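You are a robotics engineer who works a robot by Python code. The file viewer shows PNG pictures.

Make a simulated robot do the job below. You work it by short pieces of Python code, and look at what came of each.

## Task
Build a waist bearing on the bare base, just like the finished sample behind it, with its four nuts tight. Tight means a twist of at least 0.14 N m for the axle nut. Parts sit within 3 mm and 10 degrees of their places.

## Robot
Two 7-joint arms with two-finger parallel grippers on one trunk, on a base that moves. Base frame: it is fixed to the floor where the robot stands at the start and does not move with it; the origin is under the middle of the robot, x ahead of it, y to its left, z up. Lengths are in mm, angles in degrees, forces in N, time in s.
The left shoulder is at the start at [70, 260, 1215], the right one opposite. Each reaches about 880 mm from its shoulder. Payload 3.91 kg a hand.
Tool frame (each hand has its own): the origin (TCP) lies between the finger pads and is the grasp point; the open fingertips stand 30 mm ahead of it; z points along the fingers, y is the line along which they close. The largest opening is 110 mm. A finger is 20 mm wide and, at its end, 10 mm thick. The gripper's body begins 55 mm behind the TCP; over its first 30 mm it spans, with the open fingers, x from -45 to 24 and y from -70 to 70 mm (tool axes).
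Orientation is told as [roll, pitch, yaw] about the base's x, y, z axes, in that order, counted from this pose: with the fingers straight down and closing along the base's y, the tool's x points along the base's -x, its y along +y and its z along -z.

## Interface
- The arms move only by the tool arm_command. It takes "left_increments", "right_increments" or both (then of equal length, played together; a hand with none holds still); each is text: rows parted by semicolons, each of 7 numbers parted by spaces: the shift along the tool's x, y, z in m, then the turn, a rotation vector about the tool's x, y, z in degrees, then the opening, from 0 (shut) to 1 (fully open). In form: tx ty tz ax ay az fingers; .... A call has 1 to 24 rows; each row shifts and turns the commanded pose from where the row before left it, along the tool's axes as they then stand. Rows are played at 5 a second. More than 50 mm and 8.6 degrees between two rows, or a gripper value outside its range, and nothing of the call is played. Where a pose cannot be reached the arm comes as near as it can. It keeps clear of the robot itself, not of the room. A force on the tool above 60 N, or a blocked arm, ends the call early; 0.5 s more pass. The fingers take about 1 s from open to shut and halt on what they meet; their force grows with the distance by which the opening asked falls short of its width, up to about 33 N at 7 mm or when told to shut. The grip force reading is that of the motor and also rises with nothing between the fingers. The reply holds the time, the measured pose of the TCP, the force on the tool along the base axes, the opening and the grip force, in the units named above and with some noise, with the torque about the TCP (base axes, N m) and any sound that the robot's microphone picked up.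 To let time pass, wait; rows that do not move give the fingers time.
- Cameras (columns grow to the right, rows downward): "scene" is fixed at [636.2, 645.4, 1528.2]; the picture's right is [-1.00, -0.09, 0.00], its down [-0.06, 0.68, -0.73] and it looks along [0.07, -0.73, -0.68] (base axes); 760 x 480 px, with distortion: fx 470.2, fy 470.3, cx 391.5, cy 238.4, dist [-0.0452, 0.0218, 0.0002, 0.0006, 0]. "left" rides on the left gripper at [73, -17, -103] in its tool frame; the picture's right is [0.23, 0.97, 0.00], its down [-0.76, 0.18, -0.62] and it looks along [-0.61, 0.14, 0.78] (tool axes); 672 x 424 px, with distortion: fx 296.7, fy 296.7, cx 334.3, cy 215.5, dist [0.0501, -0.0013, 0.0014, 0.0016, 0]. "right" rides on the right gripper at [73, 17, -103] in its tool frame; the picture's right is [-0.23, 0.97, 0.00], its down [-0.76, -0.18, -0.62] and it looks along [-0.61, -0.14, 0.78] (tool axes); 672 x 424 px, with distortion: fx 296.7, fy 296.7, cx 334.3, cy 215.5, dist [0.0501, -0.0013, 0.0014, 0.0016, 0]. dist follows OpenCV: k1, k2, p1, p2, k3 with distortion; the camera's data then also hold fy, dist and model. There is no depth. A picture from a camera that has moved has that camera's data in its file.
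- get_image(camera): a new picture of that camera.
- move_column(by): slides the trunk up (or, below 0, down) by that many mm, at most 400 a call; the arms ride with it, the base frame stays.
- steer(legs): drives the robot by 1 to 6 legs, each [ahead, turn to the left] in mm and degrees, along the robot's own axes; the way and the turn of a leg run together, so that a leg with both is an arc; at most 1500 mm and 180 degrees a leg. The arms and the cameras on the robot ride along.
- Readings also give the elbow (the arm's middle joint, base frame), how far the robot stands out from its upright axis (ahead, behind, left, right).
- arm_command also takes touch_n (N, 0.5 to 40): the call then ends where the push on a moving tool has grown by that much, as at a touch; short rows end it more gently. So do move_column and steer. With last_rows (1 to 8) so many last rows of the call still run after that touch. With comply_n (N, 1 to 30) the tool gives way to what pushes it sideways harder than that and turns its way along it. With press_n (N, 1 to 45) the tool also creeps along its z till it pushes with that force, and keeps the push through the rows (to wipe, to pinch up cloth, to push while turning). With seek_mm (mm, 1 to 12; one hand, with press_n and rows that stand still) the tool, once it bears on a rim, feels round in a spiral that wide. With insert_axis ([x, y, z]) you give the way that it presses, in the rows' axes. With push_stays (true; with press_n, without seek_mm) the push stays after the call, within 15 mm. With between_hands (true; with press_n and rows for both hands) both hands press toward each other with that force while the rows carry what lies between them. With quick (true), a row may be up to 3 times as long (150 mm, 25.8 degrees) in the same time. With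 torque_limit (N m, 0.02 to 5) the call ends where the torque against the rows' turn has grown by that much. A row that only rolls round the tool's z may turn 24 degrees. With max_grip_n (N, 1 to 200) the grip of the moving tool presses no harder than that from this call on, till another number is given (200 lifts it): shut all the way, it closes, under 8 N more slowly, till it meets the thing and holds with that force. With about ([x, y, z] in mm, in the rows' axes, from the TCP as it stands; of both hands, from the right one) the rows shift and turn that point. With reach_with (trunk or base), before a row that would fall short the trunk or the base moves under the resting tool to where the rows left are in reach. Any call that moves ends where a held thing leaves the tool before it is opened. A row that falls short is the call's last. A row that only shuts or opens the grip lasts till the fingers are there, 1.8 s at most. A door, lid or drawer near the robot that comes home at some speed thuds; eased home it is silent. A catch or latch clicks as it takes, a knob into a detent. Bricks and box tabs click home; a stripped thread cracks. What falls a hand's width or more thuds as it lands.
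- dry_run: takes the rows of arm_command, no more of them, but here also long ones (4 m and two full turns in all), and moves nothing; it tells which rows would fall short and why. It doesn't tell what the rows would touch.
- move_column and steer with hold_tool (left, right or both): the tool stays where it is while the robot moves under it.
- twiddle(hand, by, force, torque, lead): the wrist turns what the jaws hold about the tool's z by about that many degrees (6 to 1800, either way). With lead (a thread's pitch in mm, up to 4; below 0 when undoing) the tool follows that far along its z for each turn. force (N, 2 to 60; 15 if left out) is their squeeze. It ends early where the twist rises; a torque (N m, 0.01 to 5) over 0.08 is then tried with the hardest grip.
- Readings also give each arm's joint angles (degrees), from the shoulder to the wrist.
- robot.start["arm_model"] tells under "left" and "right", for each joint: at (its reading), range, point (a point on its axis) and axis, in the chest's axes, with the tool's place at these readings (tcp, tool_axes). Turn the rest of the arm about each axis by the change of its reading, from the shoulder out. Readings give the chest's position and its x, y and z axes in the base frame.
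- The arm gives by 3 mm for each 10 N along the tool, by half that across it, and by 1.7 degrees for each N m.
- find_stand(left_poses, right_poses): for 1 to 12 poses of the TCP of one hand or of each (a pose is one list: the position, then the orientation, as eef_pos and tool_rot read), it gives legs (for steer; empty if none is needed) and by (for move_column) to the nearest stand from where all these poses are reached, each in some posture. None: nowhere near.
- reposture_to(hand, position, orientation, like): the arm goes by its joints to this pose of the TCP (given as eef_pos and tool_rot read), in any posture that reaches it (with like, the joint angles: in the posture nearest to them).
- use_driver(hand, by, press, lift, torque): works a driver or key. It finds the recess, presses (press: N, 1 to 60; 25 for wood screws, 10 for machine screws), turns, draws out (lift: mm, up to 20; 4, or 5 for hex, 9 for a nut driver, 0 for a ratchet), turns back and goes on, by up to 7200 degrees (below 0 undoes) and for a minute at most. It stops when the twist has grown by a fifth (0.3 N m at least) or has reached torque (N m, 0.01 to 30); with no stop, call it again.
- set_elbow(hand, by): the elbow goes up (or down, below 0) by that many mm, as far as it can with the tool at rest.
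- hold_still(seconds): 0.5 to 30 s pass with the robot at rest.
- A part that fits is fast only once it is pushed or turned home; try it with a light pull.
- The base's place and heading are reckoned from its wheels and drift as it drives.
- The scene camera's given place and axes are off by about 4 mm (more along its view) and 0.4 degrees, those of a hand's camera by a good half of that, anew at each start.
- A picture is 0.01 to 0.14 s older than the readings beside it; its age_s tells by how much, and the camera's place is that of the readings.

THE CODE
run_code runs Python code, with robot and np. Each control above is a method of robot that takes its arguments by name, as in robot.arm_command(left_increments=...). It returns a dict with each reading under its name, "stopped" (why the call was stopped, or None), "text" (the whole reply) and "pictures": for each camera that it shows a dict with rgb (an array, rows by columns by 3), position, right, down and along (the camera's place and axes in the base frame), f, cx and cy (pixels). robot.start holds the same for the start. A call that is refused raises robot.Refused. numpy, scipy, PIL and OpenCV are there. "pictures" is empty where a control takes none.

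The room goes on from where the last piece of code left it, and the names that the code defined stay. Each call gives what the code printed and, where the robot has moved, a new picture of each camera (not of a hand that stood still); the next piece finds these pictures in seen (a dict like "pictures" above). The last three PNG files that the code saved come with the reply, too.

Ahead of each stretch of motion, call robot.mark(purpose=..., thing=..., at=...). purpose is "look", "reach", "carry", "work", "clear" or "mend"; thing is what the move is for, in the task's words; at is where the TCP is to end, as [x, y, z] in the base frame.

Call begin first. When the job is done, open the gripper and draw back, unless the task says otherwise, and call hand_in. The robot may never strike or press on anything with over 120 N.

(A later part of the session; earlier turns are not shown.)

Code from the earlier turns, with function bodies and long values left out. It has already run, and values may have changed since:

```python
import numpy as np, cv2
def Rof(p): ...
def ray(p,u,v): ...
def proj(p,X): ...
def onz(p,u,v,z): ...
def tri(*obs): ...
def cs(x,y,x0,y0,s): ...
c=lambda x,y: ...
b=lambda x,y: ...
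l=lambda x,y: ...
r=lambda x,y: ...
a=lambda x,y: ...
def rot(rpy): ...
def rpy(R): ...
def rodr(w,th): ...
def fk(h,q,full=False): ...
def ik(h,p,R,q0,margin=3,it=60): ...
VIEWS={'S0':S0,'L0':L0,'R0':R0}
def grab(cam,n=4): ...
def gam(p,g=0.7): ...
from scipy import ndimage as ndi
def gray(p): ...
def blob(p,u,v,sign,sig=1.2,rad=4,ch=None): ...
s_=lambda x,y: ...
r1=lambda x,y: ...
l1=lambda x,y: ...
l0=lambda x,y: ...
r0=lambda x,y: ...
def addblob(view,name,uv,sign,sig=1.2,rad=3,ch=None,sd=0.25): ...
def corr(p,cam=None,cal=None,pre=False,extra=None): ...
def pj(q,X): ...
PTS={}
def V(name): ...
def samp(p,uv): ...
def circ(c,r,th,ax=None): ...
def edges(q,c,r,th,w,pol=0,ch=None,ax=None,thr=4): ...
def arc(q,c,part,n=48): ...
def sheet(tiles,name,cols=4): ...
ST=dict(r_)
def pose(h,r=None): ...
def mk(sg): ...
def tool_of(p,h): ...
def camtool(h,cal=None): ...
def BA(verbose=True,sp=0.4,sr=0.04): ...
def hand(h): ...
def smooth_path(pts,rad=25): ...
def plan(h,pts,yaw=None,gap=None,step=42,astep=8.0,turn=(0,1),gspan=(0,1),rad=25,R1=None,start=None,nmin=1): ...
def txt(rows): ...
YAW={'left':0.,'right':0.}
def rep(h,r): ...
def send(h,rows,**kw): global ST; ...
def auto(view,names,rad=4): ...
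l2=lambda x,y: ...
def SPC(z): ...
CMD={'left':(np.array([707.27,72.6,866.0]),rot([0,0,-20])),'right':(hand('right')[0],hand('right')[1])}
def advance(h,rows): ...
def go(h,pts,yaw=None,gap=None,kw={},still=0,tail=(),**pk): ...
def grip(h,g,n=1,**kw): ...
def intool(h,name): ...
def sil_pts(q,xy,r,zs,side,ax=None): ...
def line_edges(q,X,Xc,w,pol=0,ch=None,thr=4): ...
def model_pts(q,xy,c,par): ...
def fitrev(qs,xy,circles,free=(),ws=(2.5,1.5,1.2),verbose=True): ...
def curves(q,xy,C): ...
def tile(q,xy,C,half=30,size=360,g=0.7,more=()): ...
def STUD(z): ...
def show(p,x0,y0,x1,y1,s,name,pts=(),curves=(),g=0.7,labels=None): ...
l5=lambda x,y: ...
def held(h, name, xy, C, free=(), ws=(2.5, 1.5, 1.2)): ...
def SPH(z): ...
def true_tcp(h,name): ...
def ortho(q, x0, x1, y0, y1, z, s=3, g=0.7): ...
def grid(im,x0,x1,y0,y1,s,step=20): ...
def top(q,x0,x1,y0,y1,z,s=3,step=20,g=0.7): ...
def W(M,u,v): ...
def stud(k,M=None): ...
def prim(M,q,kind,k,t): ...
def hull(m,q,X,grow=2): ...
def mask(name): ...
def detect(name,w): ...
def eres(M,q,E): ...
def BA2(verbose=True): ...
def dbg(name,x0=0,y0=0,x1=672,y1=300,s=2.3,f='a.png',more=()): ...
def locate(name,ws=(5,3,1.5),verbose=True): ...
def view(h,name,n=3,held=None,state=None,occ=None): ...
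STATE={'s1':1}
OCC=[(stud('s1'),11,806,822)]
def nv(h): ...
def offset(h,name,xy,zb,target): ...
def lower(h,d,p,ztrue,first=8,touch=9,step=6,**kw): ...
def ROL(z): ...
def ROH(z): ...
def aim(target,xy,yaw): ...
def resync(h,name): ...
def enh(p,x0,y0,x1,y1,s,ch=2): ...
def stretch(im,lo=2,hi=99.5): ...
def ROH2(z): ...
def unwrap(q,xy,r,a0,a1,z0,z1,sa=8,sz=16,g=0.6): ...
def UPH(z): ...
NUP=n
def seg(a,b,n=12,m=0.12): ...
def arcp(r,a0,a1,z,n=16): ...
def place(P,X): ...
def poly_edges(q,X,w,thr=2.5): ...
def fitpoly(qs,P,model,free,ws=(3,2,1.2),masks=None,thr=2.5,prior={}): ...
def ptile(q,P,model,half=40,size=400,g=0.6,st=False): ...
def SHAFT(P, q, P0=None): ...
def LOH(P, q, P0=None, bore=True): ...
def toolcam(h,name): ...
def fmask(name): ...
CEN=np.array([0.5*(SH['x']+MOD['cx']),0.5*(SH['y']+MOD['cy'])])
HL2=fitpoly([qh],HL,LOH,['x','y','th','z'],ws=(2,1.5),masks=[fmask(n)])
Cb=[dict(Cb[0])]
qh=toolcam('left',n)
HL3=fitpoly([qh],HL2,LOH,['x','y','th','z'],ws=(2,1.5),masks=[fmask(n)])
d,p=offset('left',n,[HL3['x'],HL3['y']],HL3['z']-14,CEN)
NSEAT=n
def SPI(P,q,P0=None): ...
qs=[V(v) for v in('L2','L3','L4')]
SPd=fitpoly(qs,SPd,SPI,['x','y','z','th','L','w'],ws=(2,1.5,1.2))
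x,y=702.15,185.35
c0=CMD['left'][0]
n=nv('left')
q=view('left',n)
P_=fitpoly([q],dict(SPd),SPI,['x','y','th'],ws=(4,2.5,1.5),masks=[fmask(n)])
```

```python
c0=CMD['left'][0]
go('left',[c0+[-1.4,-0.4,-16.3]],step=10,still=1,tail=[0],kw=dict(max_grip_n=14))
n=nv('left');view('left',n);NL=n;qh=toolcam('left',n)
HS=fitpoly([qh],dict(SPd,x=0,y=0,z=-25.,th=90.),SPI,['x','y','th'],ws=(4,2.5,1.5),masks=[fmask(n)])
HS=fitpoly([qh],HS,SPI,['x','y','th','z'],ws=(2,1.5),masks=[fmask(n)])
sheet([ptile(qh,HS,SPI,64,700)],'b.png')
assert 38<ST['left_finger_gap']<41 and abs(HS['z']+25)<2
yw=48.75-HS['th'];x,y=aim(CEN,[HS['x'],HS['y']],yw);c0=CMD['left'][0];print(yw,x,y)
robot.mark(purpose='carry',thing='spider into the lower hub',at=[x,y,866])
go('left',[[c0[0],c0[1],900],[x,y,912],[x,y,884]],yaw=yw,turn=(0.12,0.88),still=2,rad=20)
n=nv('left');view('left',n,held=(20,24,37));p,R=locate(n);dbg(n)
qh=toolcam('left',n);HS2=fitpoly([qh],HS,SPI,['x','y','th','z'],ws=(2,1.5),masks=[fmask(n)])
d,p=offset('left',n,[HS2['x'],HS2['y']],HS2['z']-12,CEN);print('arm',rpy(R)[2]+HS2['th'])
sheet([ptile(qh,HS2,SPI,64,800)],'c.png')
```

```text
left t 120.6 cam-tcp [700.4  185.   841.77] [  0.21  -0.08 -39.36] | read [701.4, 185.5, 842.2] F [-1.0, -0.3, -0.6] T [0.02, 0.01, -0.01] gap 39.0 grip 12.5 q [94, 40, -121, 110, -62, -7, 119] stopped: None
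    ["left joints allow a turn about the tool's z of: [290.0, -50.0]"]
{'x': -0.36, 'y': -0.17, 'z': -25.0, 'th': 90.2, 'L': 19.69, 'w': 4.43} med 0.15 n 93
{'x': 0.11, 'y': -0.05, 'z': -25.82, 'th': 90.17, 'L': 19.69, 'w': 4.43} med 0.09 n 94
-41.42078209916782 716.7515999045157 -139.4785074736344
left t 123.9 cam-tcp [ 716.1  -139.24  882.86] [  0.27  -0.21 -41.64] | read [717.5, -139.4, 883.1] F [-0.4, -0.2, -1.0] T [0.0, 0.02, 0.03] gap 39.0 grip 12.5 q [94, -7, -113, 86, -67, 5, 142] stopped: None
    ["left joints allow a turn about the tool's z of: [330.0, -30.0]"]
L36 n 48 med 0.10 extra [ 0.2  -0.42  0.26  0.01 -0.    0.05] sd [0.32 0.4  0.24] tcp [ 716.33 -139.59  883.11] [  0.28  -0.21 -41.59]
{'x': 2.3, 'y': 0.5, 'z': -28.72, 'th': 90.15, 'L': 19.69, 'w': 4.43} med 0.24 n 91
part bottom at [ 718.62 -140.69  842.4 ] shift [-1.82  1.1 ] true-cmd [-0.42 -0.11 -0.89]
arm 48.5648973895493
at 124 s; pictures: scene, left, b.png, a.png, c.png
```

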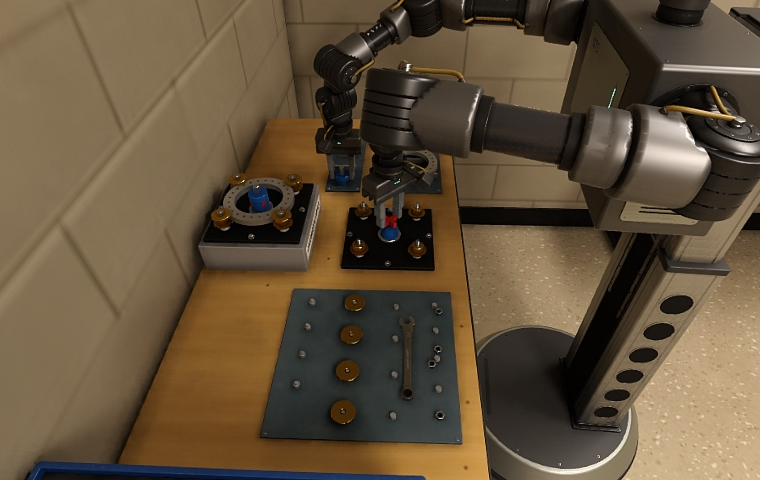

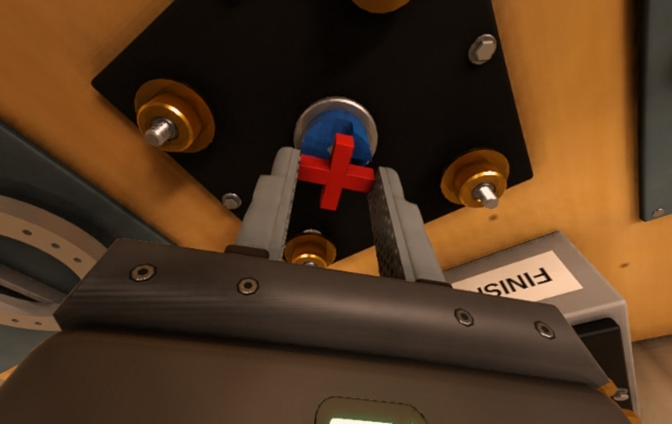

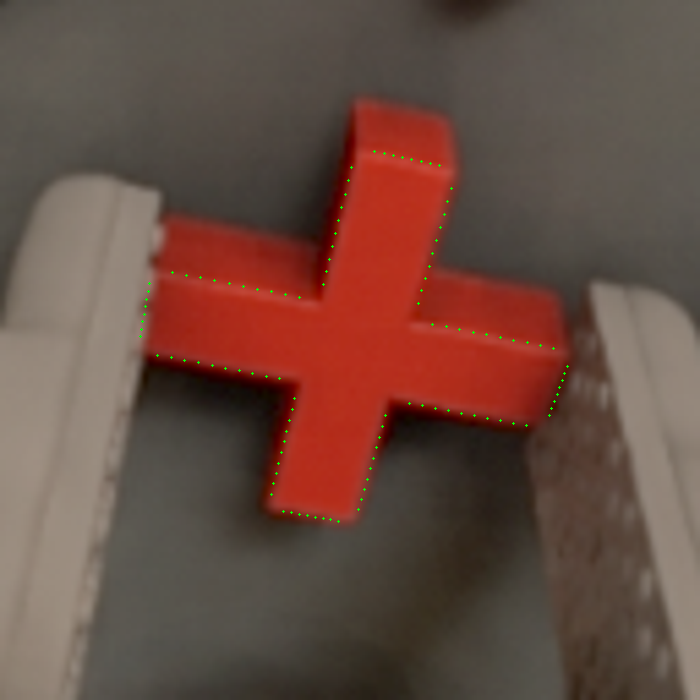

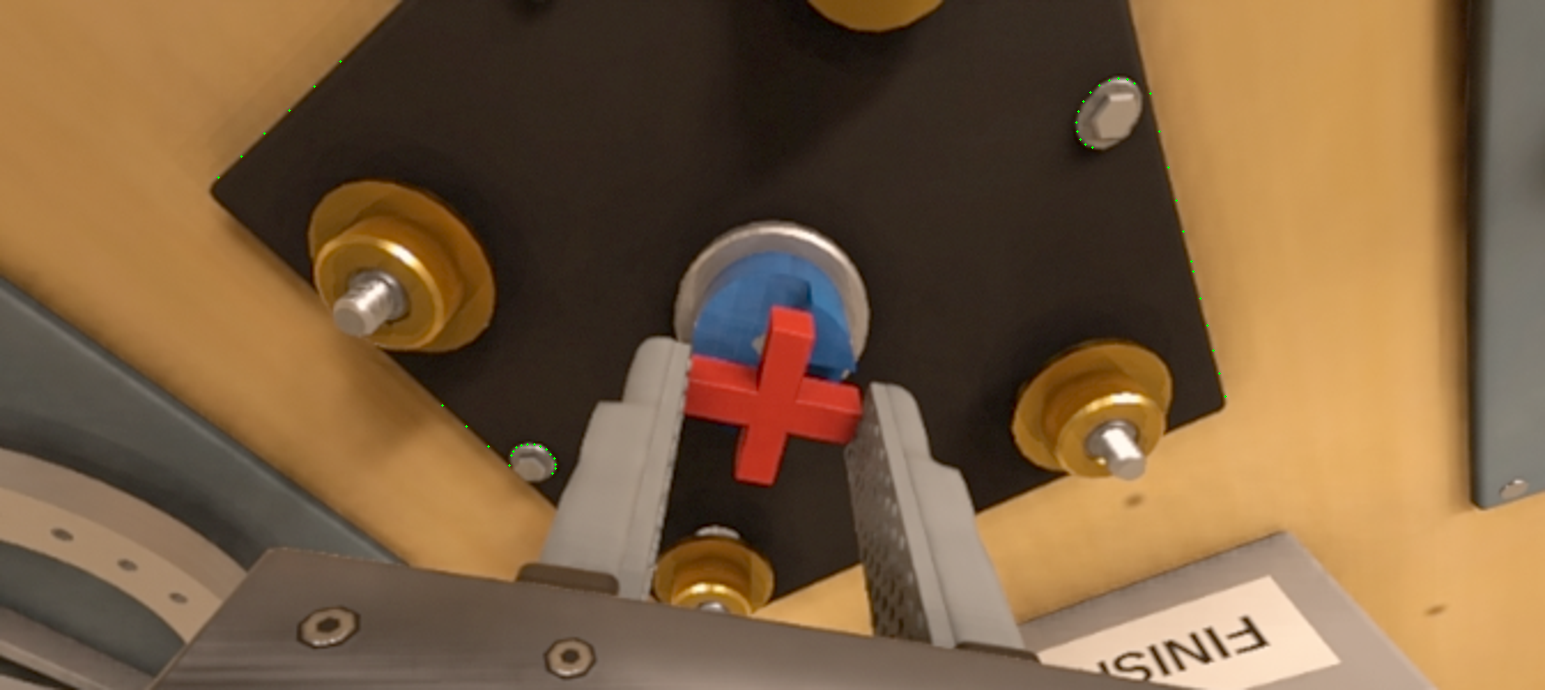

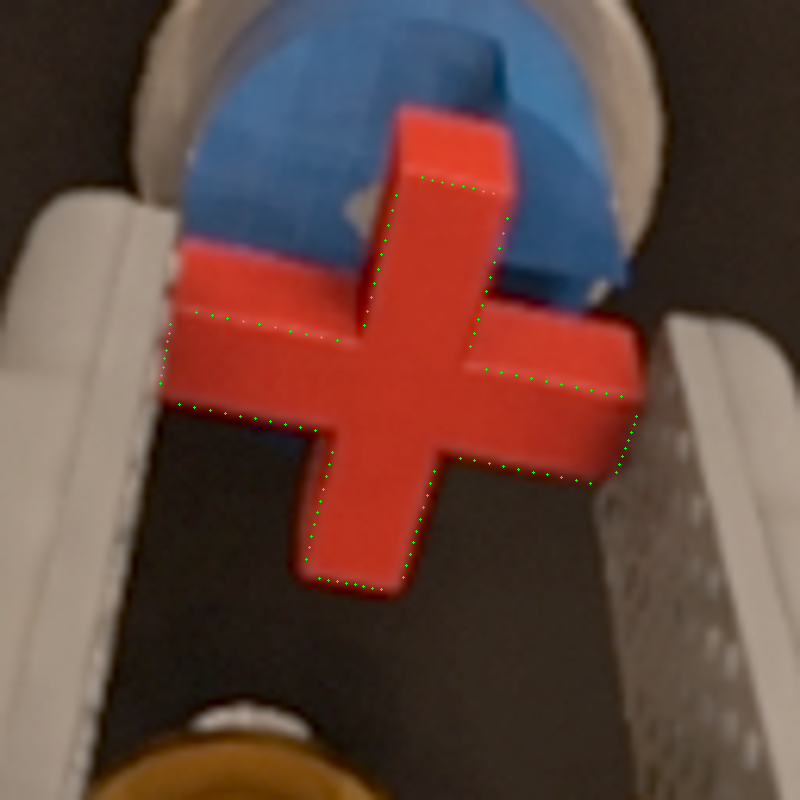

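```python
qa,qb=toolcam('left',NL),toolcam('left',n)
sheet([ptile(qa,HS,SPI,50,700),ptile(qb,HS,SPI,50,700)],'a.png',2)
fitpoly([qb],HS,SPI,['x','y','th'],ws=(2,1.5),masks=[fmask(n)])
for v in(NL,n):
    a_=VIEWS[v]['rgb'].astype(float)[125:220,295:385];m=np.clip(((a_[...,0]-1.0*a_[...,1]-1.0*a_[...,2])/(a_[...,0]+12)-0.1)/0.3,0,1)
    print(v,m.sum(),ndi.center_of_mass(m))
print(fitrev([V(n)],CEN,Cb,free=[])[0])
```

```text
{'x': 0.22, 'y': 0.04, 'z': -25.82, 'th': 90.18, 'L': 19.69, 'w': 4.43} med 0.14 n 78
L35 3226.3125221842065 (np.float64(48.110928388817605), np.float64(40.98510674923784))
L36 3266.582893948793 (np.float64(48.803891218226745), np.float64(41.319796975787945))
xy 716.88 -139.63 [z 813.0 r 26.24] med 0.16 n 45
[ 716.9 -139.6]
at 124 s; pictures: a.png
```

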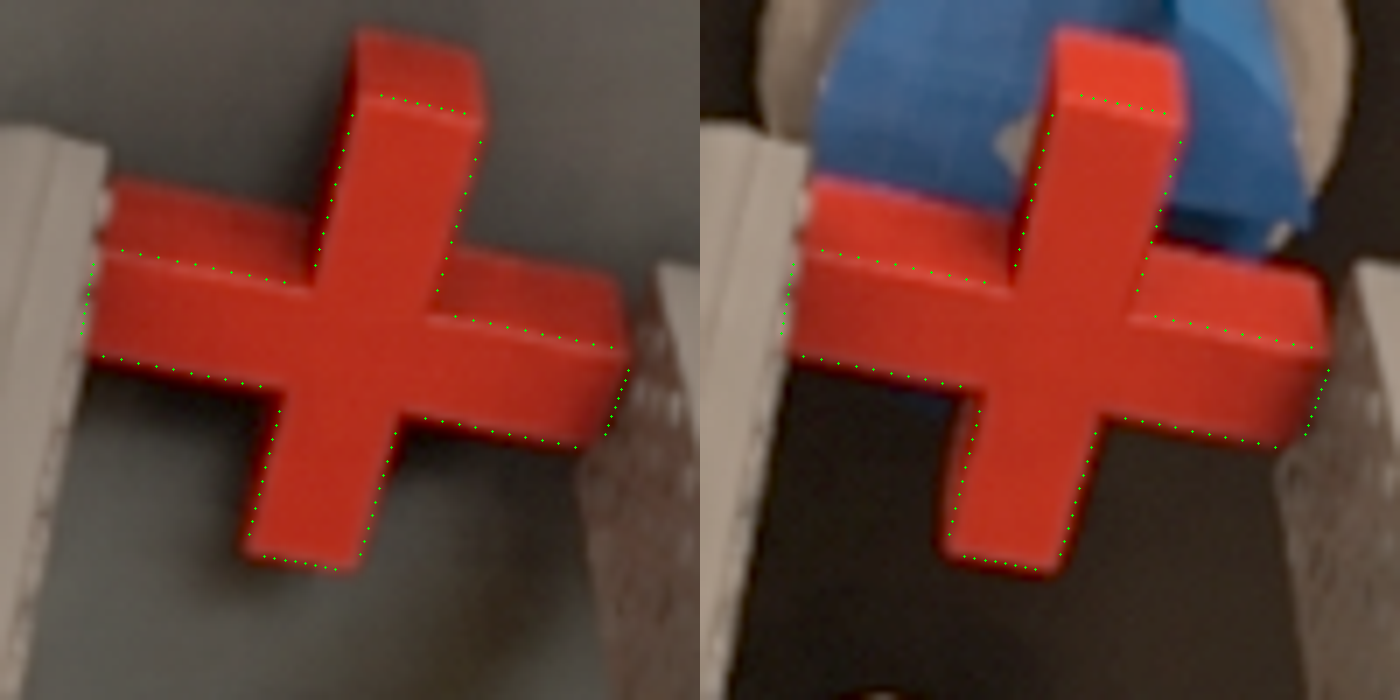

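```python
d,p=offset('left',n,[0.25,0.02],-37.8,CEN)
lower('left',d,p,864,first=2.5,step=2.5,touch=4)
n=nv('left');view('left',n,held=(20,24,37));p,R=locate(n)
qh=toolcam('left',n);sheet([ptile(qh,HS,SPI,64,900)],'a.png')
d,p=offset('left',n,[0.25,0.02],-37.8,CEN)
```

```text
part bottom at [ 716.76 -139.7   845.31] shift [0.04 0.1 ] true-cmd [-0.42 -0.11 -0.89]
left t 126.6 cam-tcp [ 716.39 -139.62  864.58] [  0.22  -0.25 -41.61] | read [717.0, -139.7, 865.8] F [-0.4, 0.9, 3.3] T [0.04, -0.03, 0.0] gap 39.0 grip 12.3 q [92, -8, -114, 84, -66, 4, 141] stopped: None
    ["left joints allow a turn about the tool's z of: [330.0, -40.0]"]
L37 n 47 med 0.11 extra [ 0.23  0.17  1.28  0.03 -0.01  0.06] sd [0.3  0.42 0.24] tcp [ 716.68 -139.33  865.86] [  0.24  -0.24 -41.55]
part bottom at [ 717.11 -139.47  828.06] shift [-0.31 -0.12] true-cmd [-0.11  0.04  0.97]
at 127 s; pictures: scene, left, a.png
```

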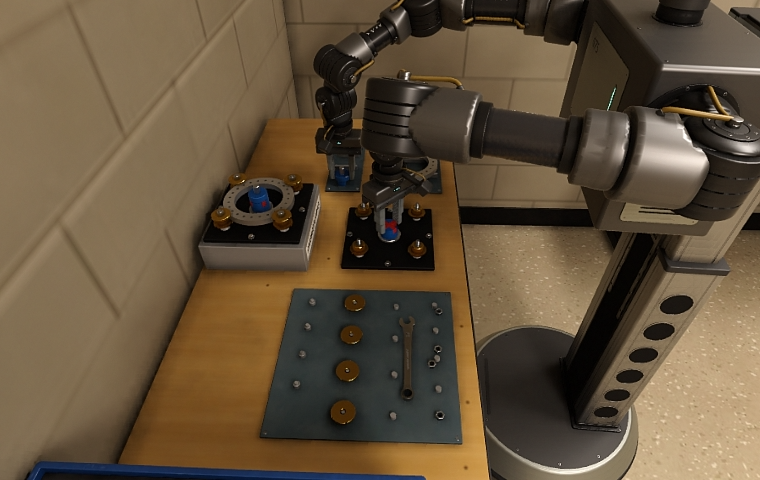

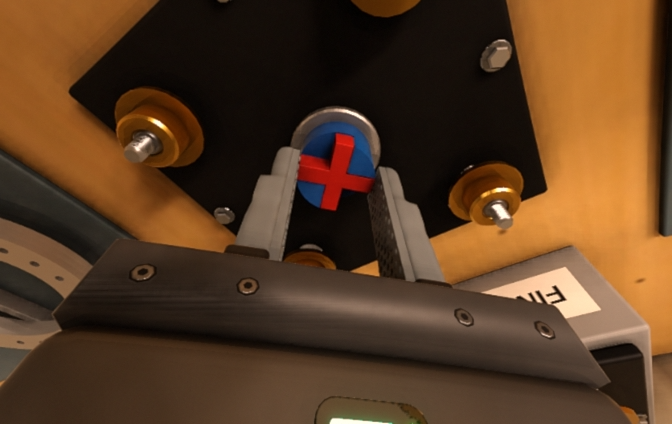

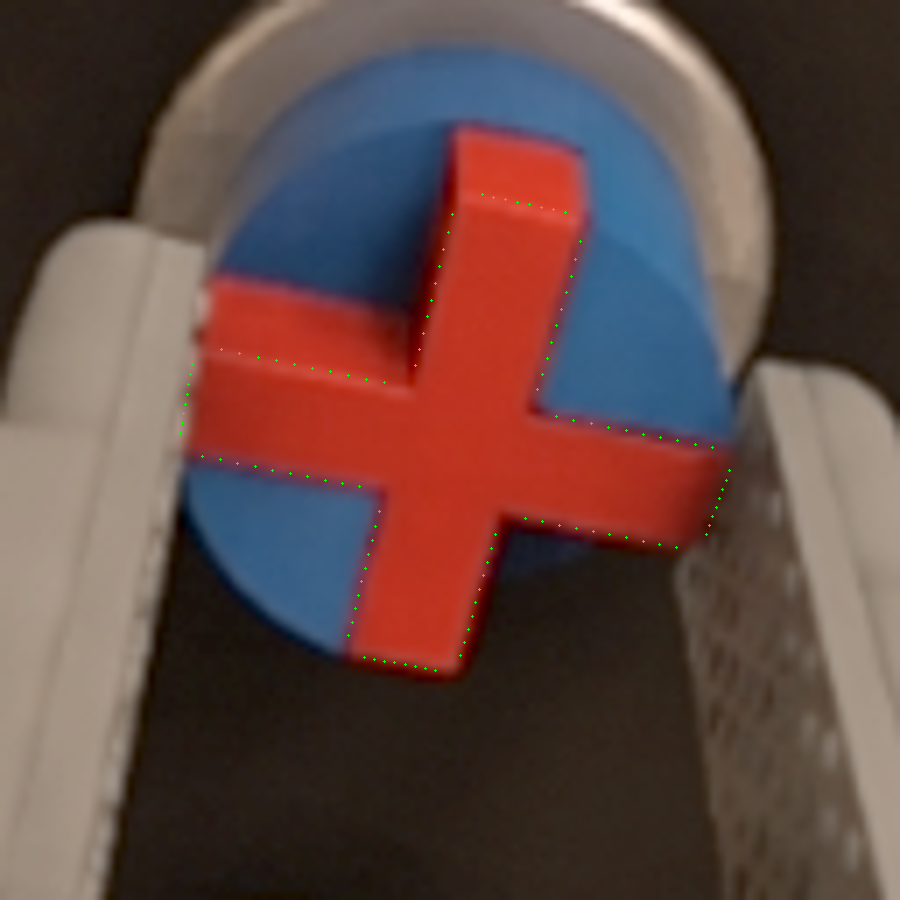

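```python
CMD['left']=(true_tcp('left',n)[0]+[0,0,-0.7],rot([0,0,YAW['left']]))
x,y=PTS['dp1'][:2];c0=CMD['left'][0];print([PTS['dp%d'%i] for i in(1,2,3,4)])
robot.mark(purpose='clear',thing='spider',at=[716,-139,895])
grip('left',50,max_grip_n=200)
robot.mark(purpose='reach',thing='first top disc',at=[x,y,841])
go('left',[[c0[0],c0[1],908],[x,y,900],[x,y,862]],yaw=-41.2,turn=(0.15,0.8),rad=25,still=1)
n=nv('left');q=view('left',n);ND=n
def DSK(z,t=4): return [dict(z=z-0.4,r=19.9,part=[(100,260)],pol=-1,ch=[1,0,-1],n=60),dict(z=z-t+0.4,r=19.9,part=[(-60,60)],pol=-1,ch=[1,0,-1],n=60)]
T=[]
for k,vs in(('dp1',[n,'L3','L5','L21']),('dp2',['L3','L4','L10']),('dp3',['L3','L4','L10'])):
    qs=[V(v) for v in vs];xy,C=fitrev(qs,PTS[k][:2],DSK(818),free=[('z',0),('z',1)],ws=(3,2,1.5));T+=[tile(q_,xy,C,56,420) for q_ in qs]
sheet(T,'a.png')
# upper hub in the right hand
def UPM(P,q,P0=None):
    R=P['R'];a=np.degrees(np.arccos(0)*0+np.pi/4-np.arcsin(P['c']/R));out=[arcp(R,-a+4,a-4,-26,12)]
    for s in(1,-1): out.append(seg([R*np.cos(np.radians(a)),s*R*np.sin(np.radians(a)),-15.5],[R*np.cos(np.radians(a)),s*R*np.sin(np.radians(a)),-26],8))
    out+=[arcp(R,-a+3,a-3,-13.7,12),arcp(R-.1,125,152,-.6,8),arcp(R-.1,208,235,-.6,8),arcp(R-.05,-60,-a-4,-13.5,6),arcp(R-.05,a+4,60,-13.5,6),arcp(P['r'],100,260,P['hs']-.5,16)]
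    return out
qh=toolcam('right',NUP)
HU=fitpoly([qh],dict(x=-1.,y=-.1,z=-18.5,th=180.,R=20.,c=4.8,r=7.,hs=18.),UPM,['x','y','th','hs'],ws=(3,2),masks=[fmask(NUP)])
HU=fitpoly([qh],HU,UPM,['x','y','z','th','hs'],ws=(2,1.5),masks=[fmask(NUP)])
sheet([ptile(qh,dict(HU),UPM,64,900)],'b.png')
```

```text
[array([762.8,  69. , 817.7]), array([757.9, 143.8, 817.7]), array([752.6, 218.8, 817.6]), array([747.6, 293.5, 817.7])]
left t 127.4 cam-tcp [ 717.11 -139.61  865.06] [  0.36  -0.12 -41.72] | read [717.6, -138.7, 864.3] F [0.5, 0.5, -0.4] T [-0.04, 0.04, 0.02] gap 49.8 grip 0.0 q [92, -8, -114, 84, -66, 4, 141] stopped: None
    ["left joints allow a turn about the tool's z of: [330.0, -40.0]"]
left t 130.0 cam-tcp [762.43  69.18 860.91] [  0.26  -0.18 -41.65] | read [763.5, 69.8, 860.5] F [0.1, -0.1, -0.2] T [-0.01, 0.0, -0.02] gap 49.8 grip 0.1 q [95, 21, -118, 96, -64, 2, 123] stopped: None
    ["left joints allow a turn about the tool's z of: [300.0, -50.0]"]
xy 763.00 69.17 [z 818.0 r 19.90] [z 816.3 r 19.90] med 0.30 n 243
xy 758.24 144.07 [z 817.6 r 19.90] [z 814.1 r 19.90] med 0.16 n 151
xy 753.12 218.73 [z 818.0 r 19.90] [z 814.1 r 19.90] med 0.21 n 187
{'x': -0.34, 'y': -0.18, 'z': -18.5, 'th': 180.04, 'R': 20.0, 'c': 4.8, 'r': 7.0, 'hs': 17.59} med 0.23 n 87
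{'x': 0.15, 'y': -0.37, 'z': -19.9, 'th': 180.0, 'R': 20.0, 'c': 4.8, 'r': 7.0, 'hs': 18.32} med 0.21 n 86
at 130 s; pictures: scene, left, a.png, b.png
```

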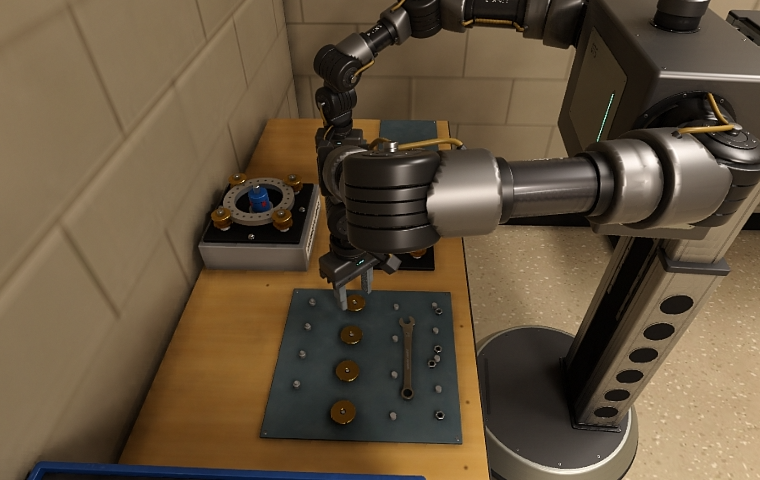

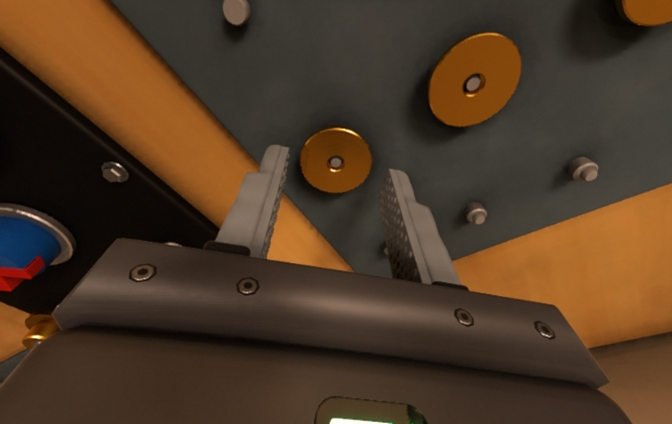

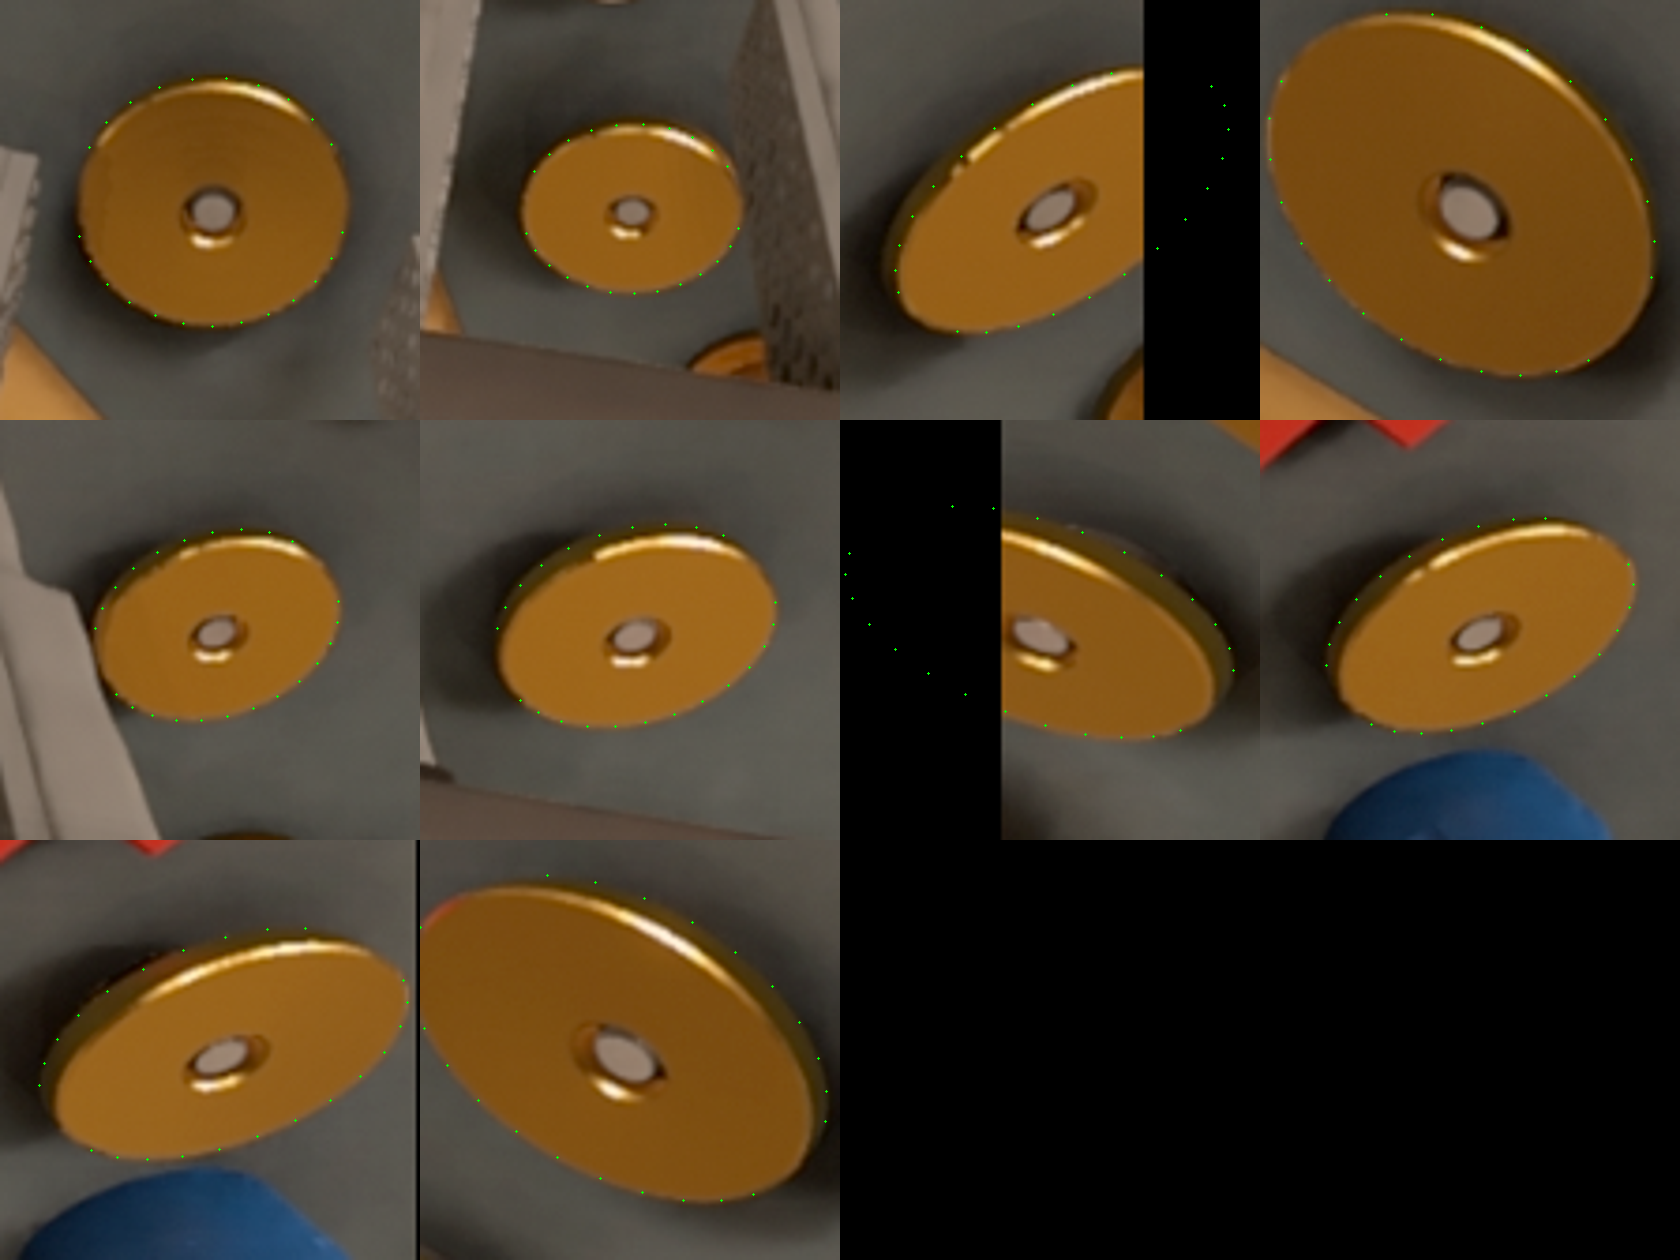

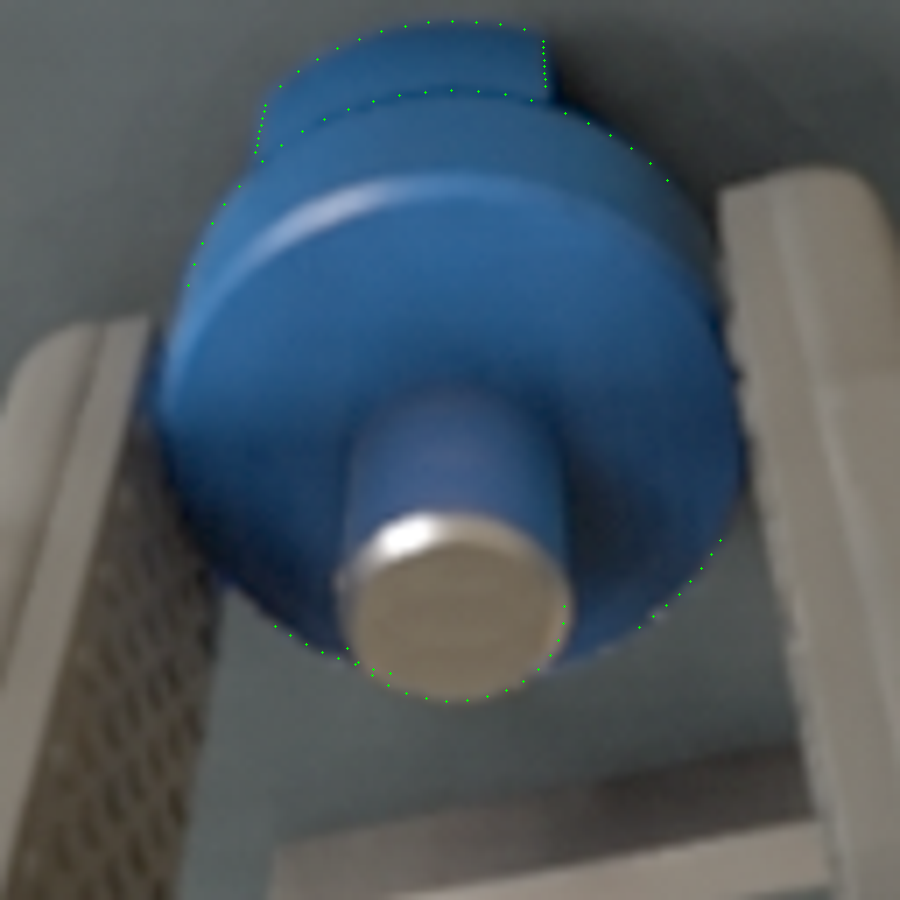

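```python
HUxy=np.array([-0.2,-0.25]);yw=-176.25;x,y=aim(CEN,HUxy,yw);c0=CMD['right'][0]
pts=[[c0[0],c0[1],918],[x,y,922],[x,y,892]]
rows,_,_=plan('right',pts,yw,None,start=CMD['right'],turn=(0.15,0.9),rad=22);dr=robot.dry_run(right_increments=txt(rows))['text'];print(len(rows),dr);assert 'every row' in dr
robot.mark(purpose='carry',thing='upper coupling hub onto the spider',at=[x,y,873])
go('right',pts,yaw=yw,turn=(0.15,0.9),still=2,rad=22)
n=nv('right');view('right',n,held=(20,0,45));p,R=locate(n);dbg(n)
d,p=offset('right',n,HUxy,-44.9,CEN)
print(fitrev([V(n)],CEN,Cb,free=[])[0])
sheet([ptile(toolcam('right',n),HU,UPM,80,900)],'b.png')
```

```text
22 every row is in reach
right t 134.8 cam-tcp [ 716.33 -141.75  889.69] [  -0.12   -0.28 -175.85] | read [716.0, -141.6, 889.3] F [0.7, 0.0, 0.0] T [0.0, -0.03, -0.04] gap 38.9 grip 33.2 q [94, 3, -110, 96, -70, 3, -2] stopped: None
    ["right joints allow a turn about the tool's z of: [170.0, -180.0]"]
R39 n 52 med 0.15 extra [ 0.59  0.16 -1.25 -0.06  0.   -0.05] sd [0.35 0.64 0.23] tcp [ 716.93 -141.63  888.44] [  -0.06   -0.29 -175.9 ]
part bottom at [ 716.88 -141.33  843.54] shift [-0.08  1.74] true-cmd [ 0.31 -1.77 -3.56]
xy 716.69 -139.80 [z 813.0 r 26.24] med 0.11 n 45
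[ 716.7 -139.8]
at 135 s; pictures: scene, right, a.png, b.png
```

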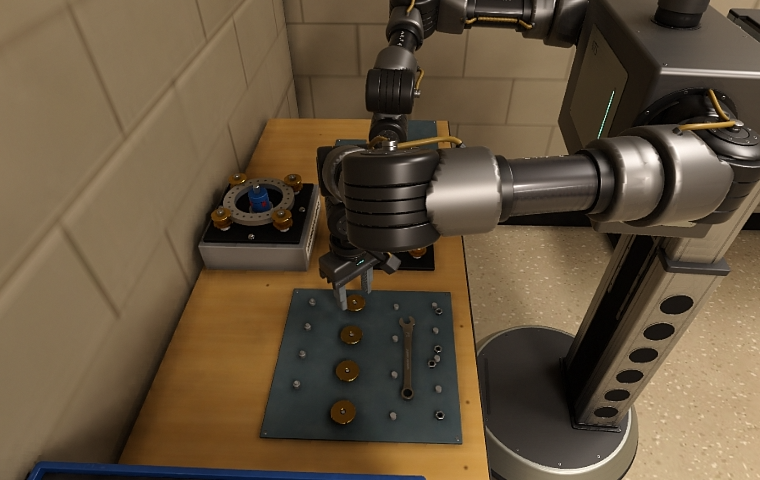

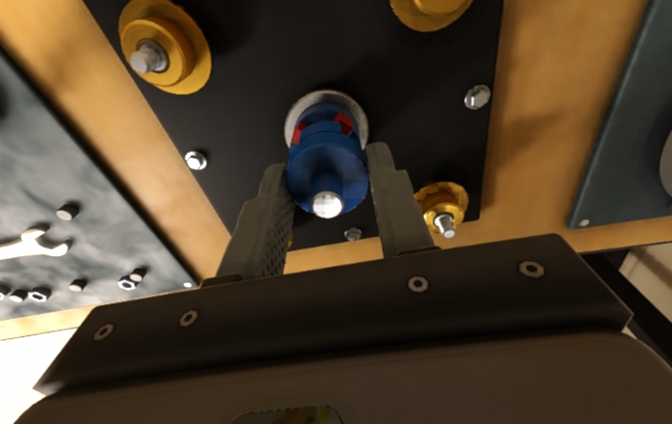

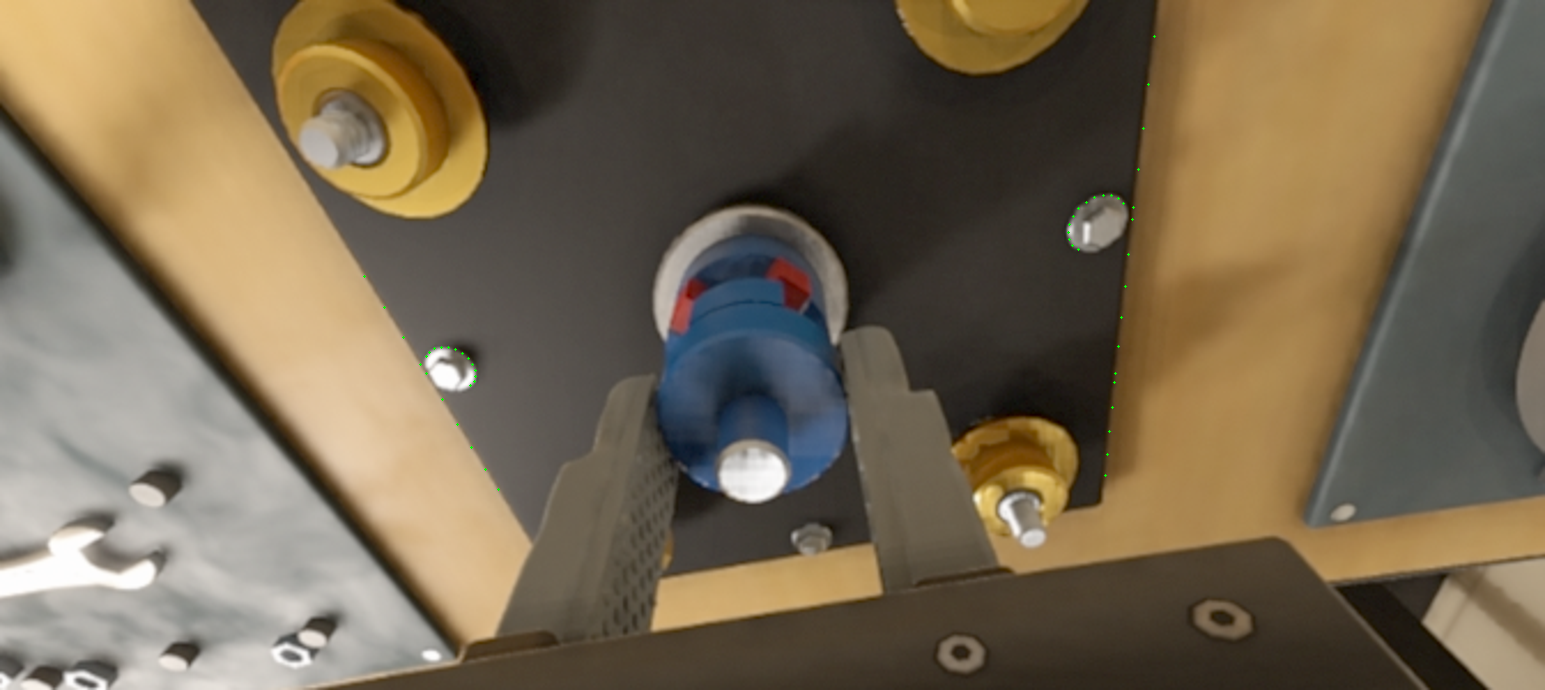

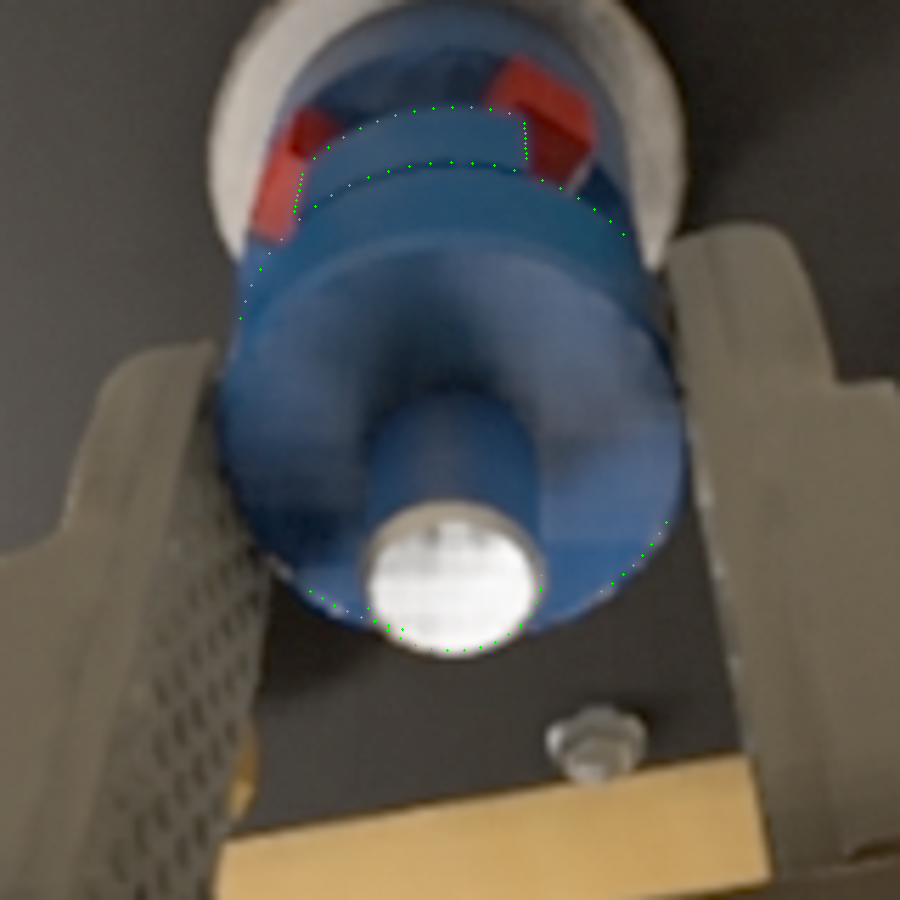

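```python
c0=CMD['right'][0]
go('right',[c0+[d[0],d[1],-0.8]],yaw=-176.55,still=1)
n=nv('right');view('right',n,held=(20,0,45));p,R=locate(n)
d,p=offset('right',n,HUxy,-44.9,CEN)
print(fitrev([V(n)],CEN,Cb,free=[])[0])
sheet([ptile(toolcam('right',n),HU,UPM,80,900)],'b.png')
```

```text
right t 135.4 cam-tcp [ 715.11 -139.73  888.36] [  -0.04   -0.35 -176.29] | read [716.8, -139.0, 888.1] F [-0.1, 1.1, -0.4] T [-0.01, -0.01, 0.02] gap 38.9 grip 33.0 q [94, 3, -110, 95, -70, 3, -1] stopped: None
    ["right joints allow a turn about the tool's z of: [170.0, -180.0]"]
R40 n 53 med 0.15 extra [ 1.75  0.25 -0.05 -0.06  0.01 -0.08] sd [0.36 0.68 0.22] tcp [ 716.87 -139.48  888.31] [   0.02   -0.36 -176.37]
part bottom at [ 716.77 -139.25  843.41] shift [ 0.03 -0.34] true-cmd [ 0.33 -1.36 -2.89]
xy 716.62 -139.73 [z 813.0 r 26.24] med 0.09 n 45
[ 716.6 -139.7]
at 135 s; pictures: scene, b.png
```

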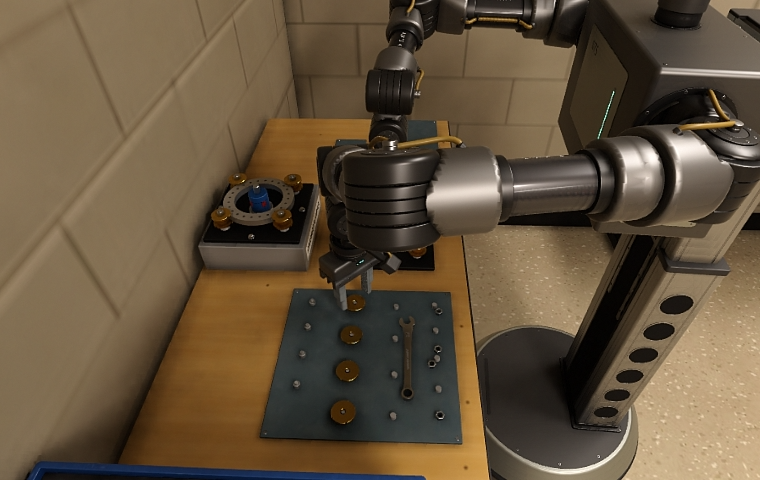

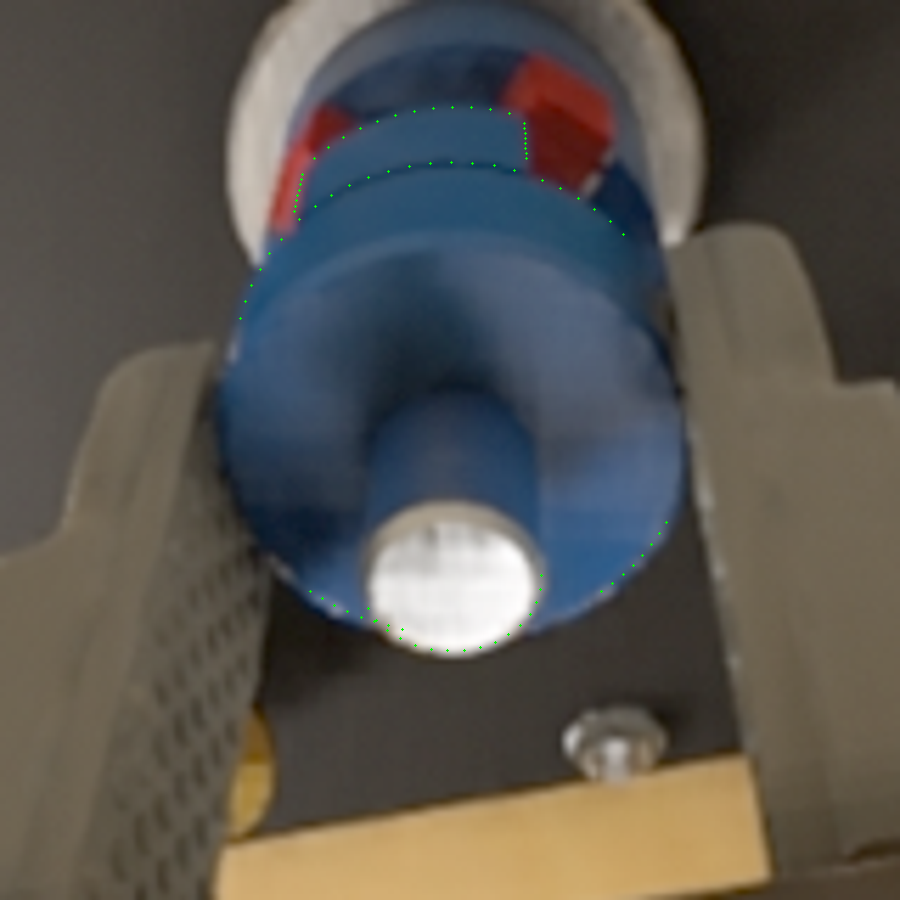

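```python
lower('right',np.array([-0.05,-0.3]),p,870.5,first=1.5,step=2.2,touch=6)
n=nv('right');view('right',n,held=(20,0,45));p,R=locate(n)
d,p=offset('right',n,HUxy,-44.9,CEN)
sheet([ptile(toolcam('right',n),HU,UPM,80,900)],'b.png')
```

```text
right t 138.0 cam-tcp [ 715.7  -140.65  872.39] [  -0.1    -0.36 -176.34] | read [715.9, -139.1, 871.7] F [-1.0, -0.8, 2.9] T [0.01, 0.03, 0.01] gap 38.9 grip 32.9 q [92, 3, -111, 94, -69, 1, -2] stopped: None
    ["right joints allow a turn about the tool's z of: [170.0, -180.0]"]
R41 n 65 med 0.16 extra [ 1.17  0.55 -0.26 -0.17  0.   -0.01] sd [0.32 0.7  0.21] tcp [ 716.87 -140.39  872.09] [   0.07   -0.37 -176.35]
part bottom at [ 716.77 -140.2   827.19] shift [0.03 0.61] true-cmd [ 0.39 -1.97 -1.3 ]
at 138 s; pictures: scene, right, b.png
```

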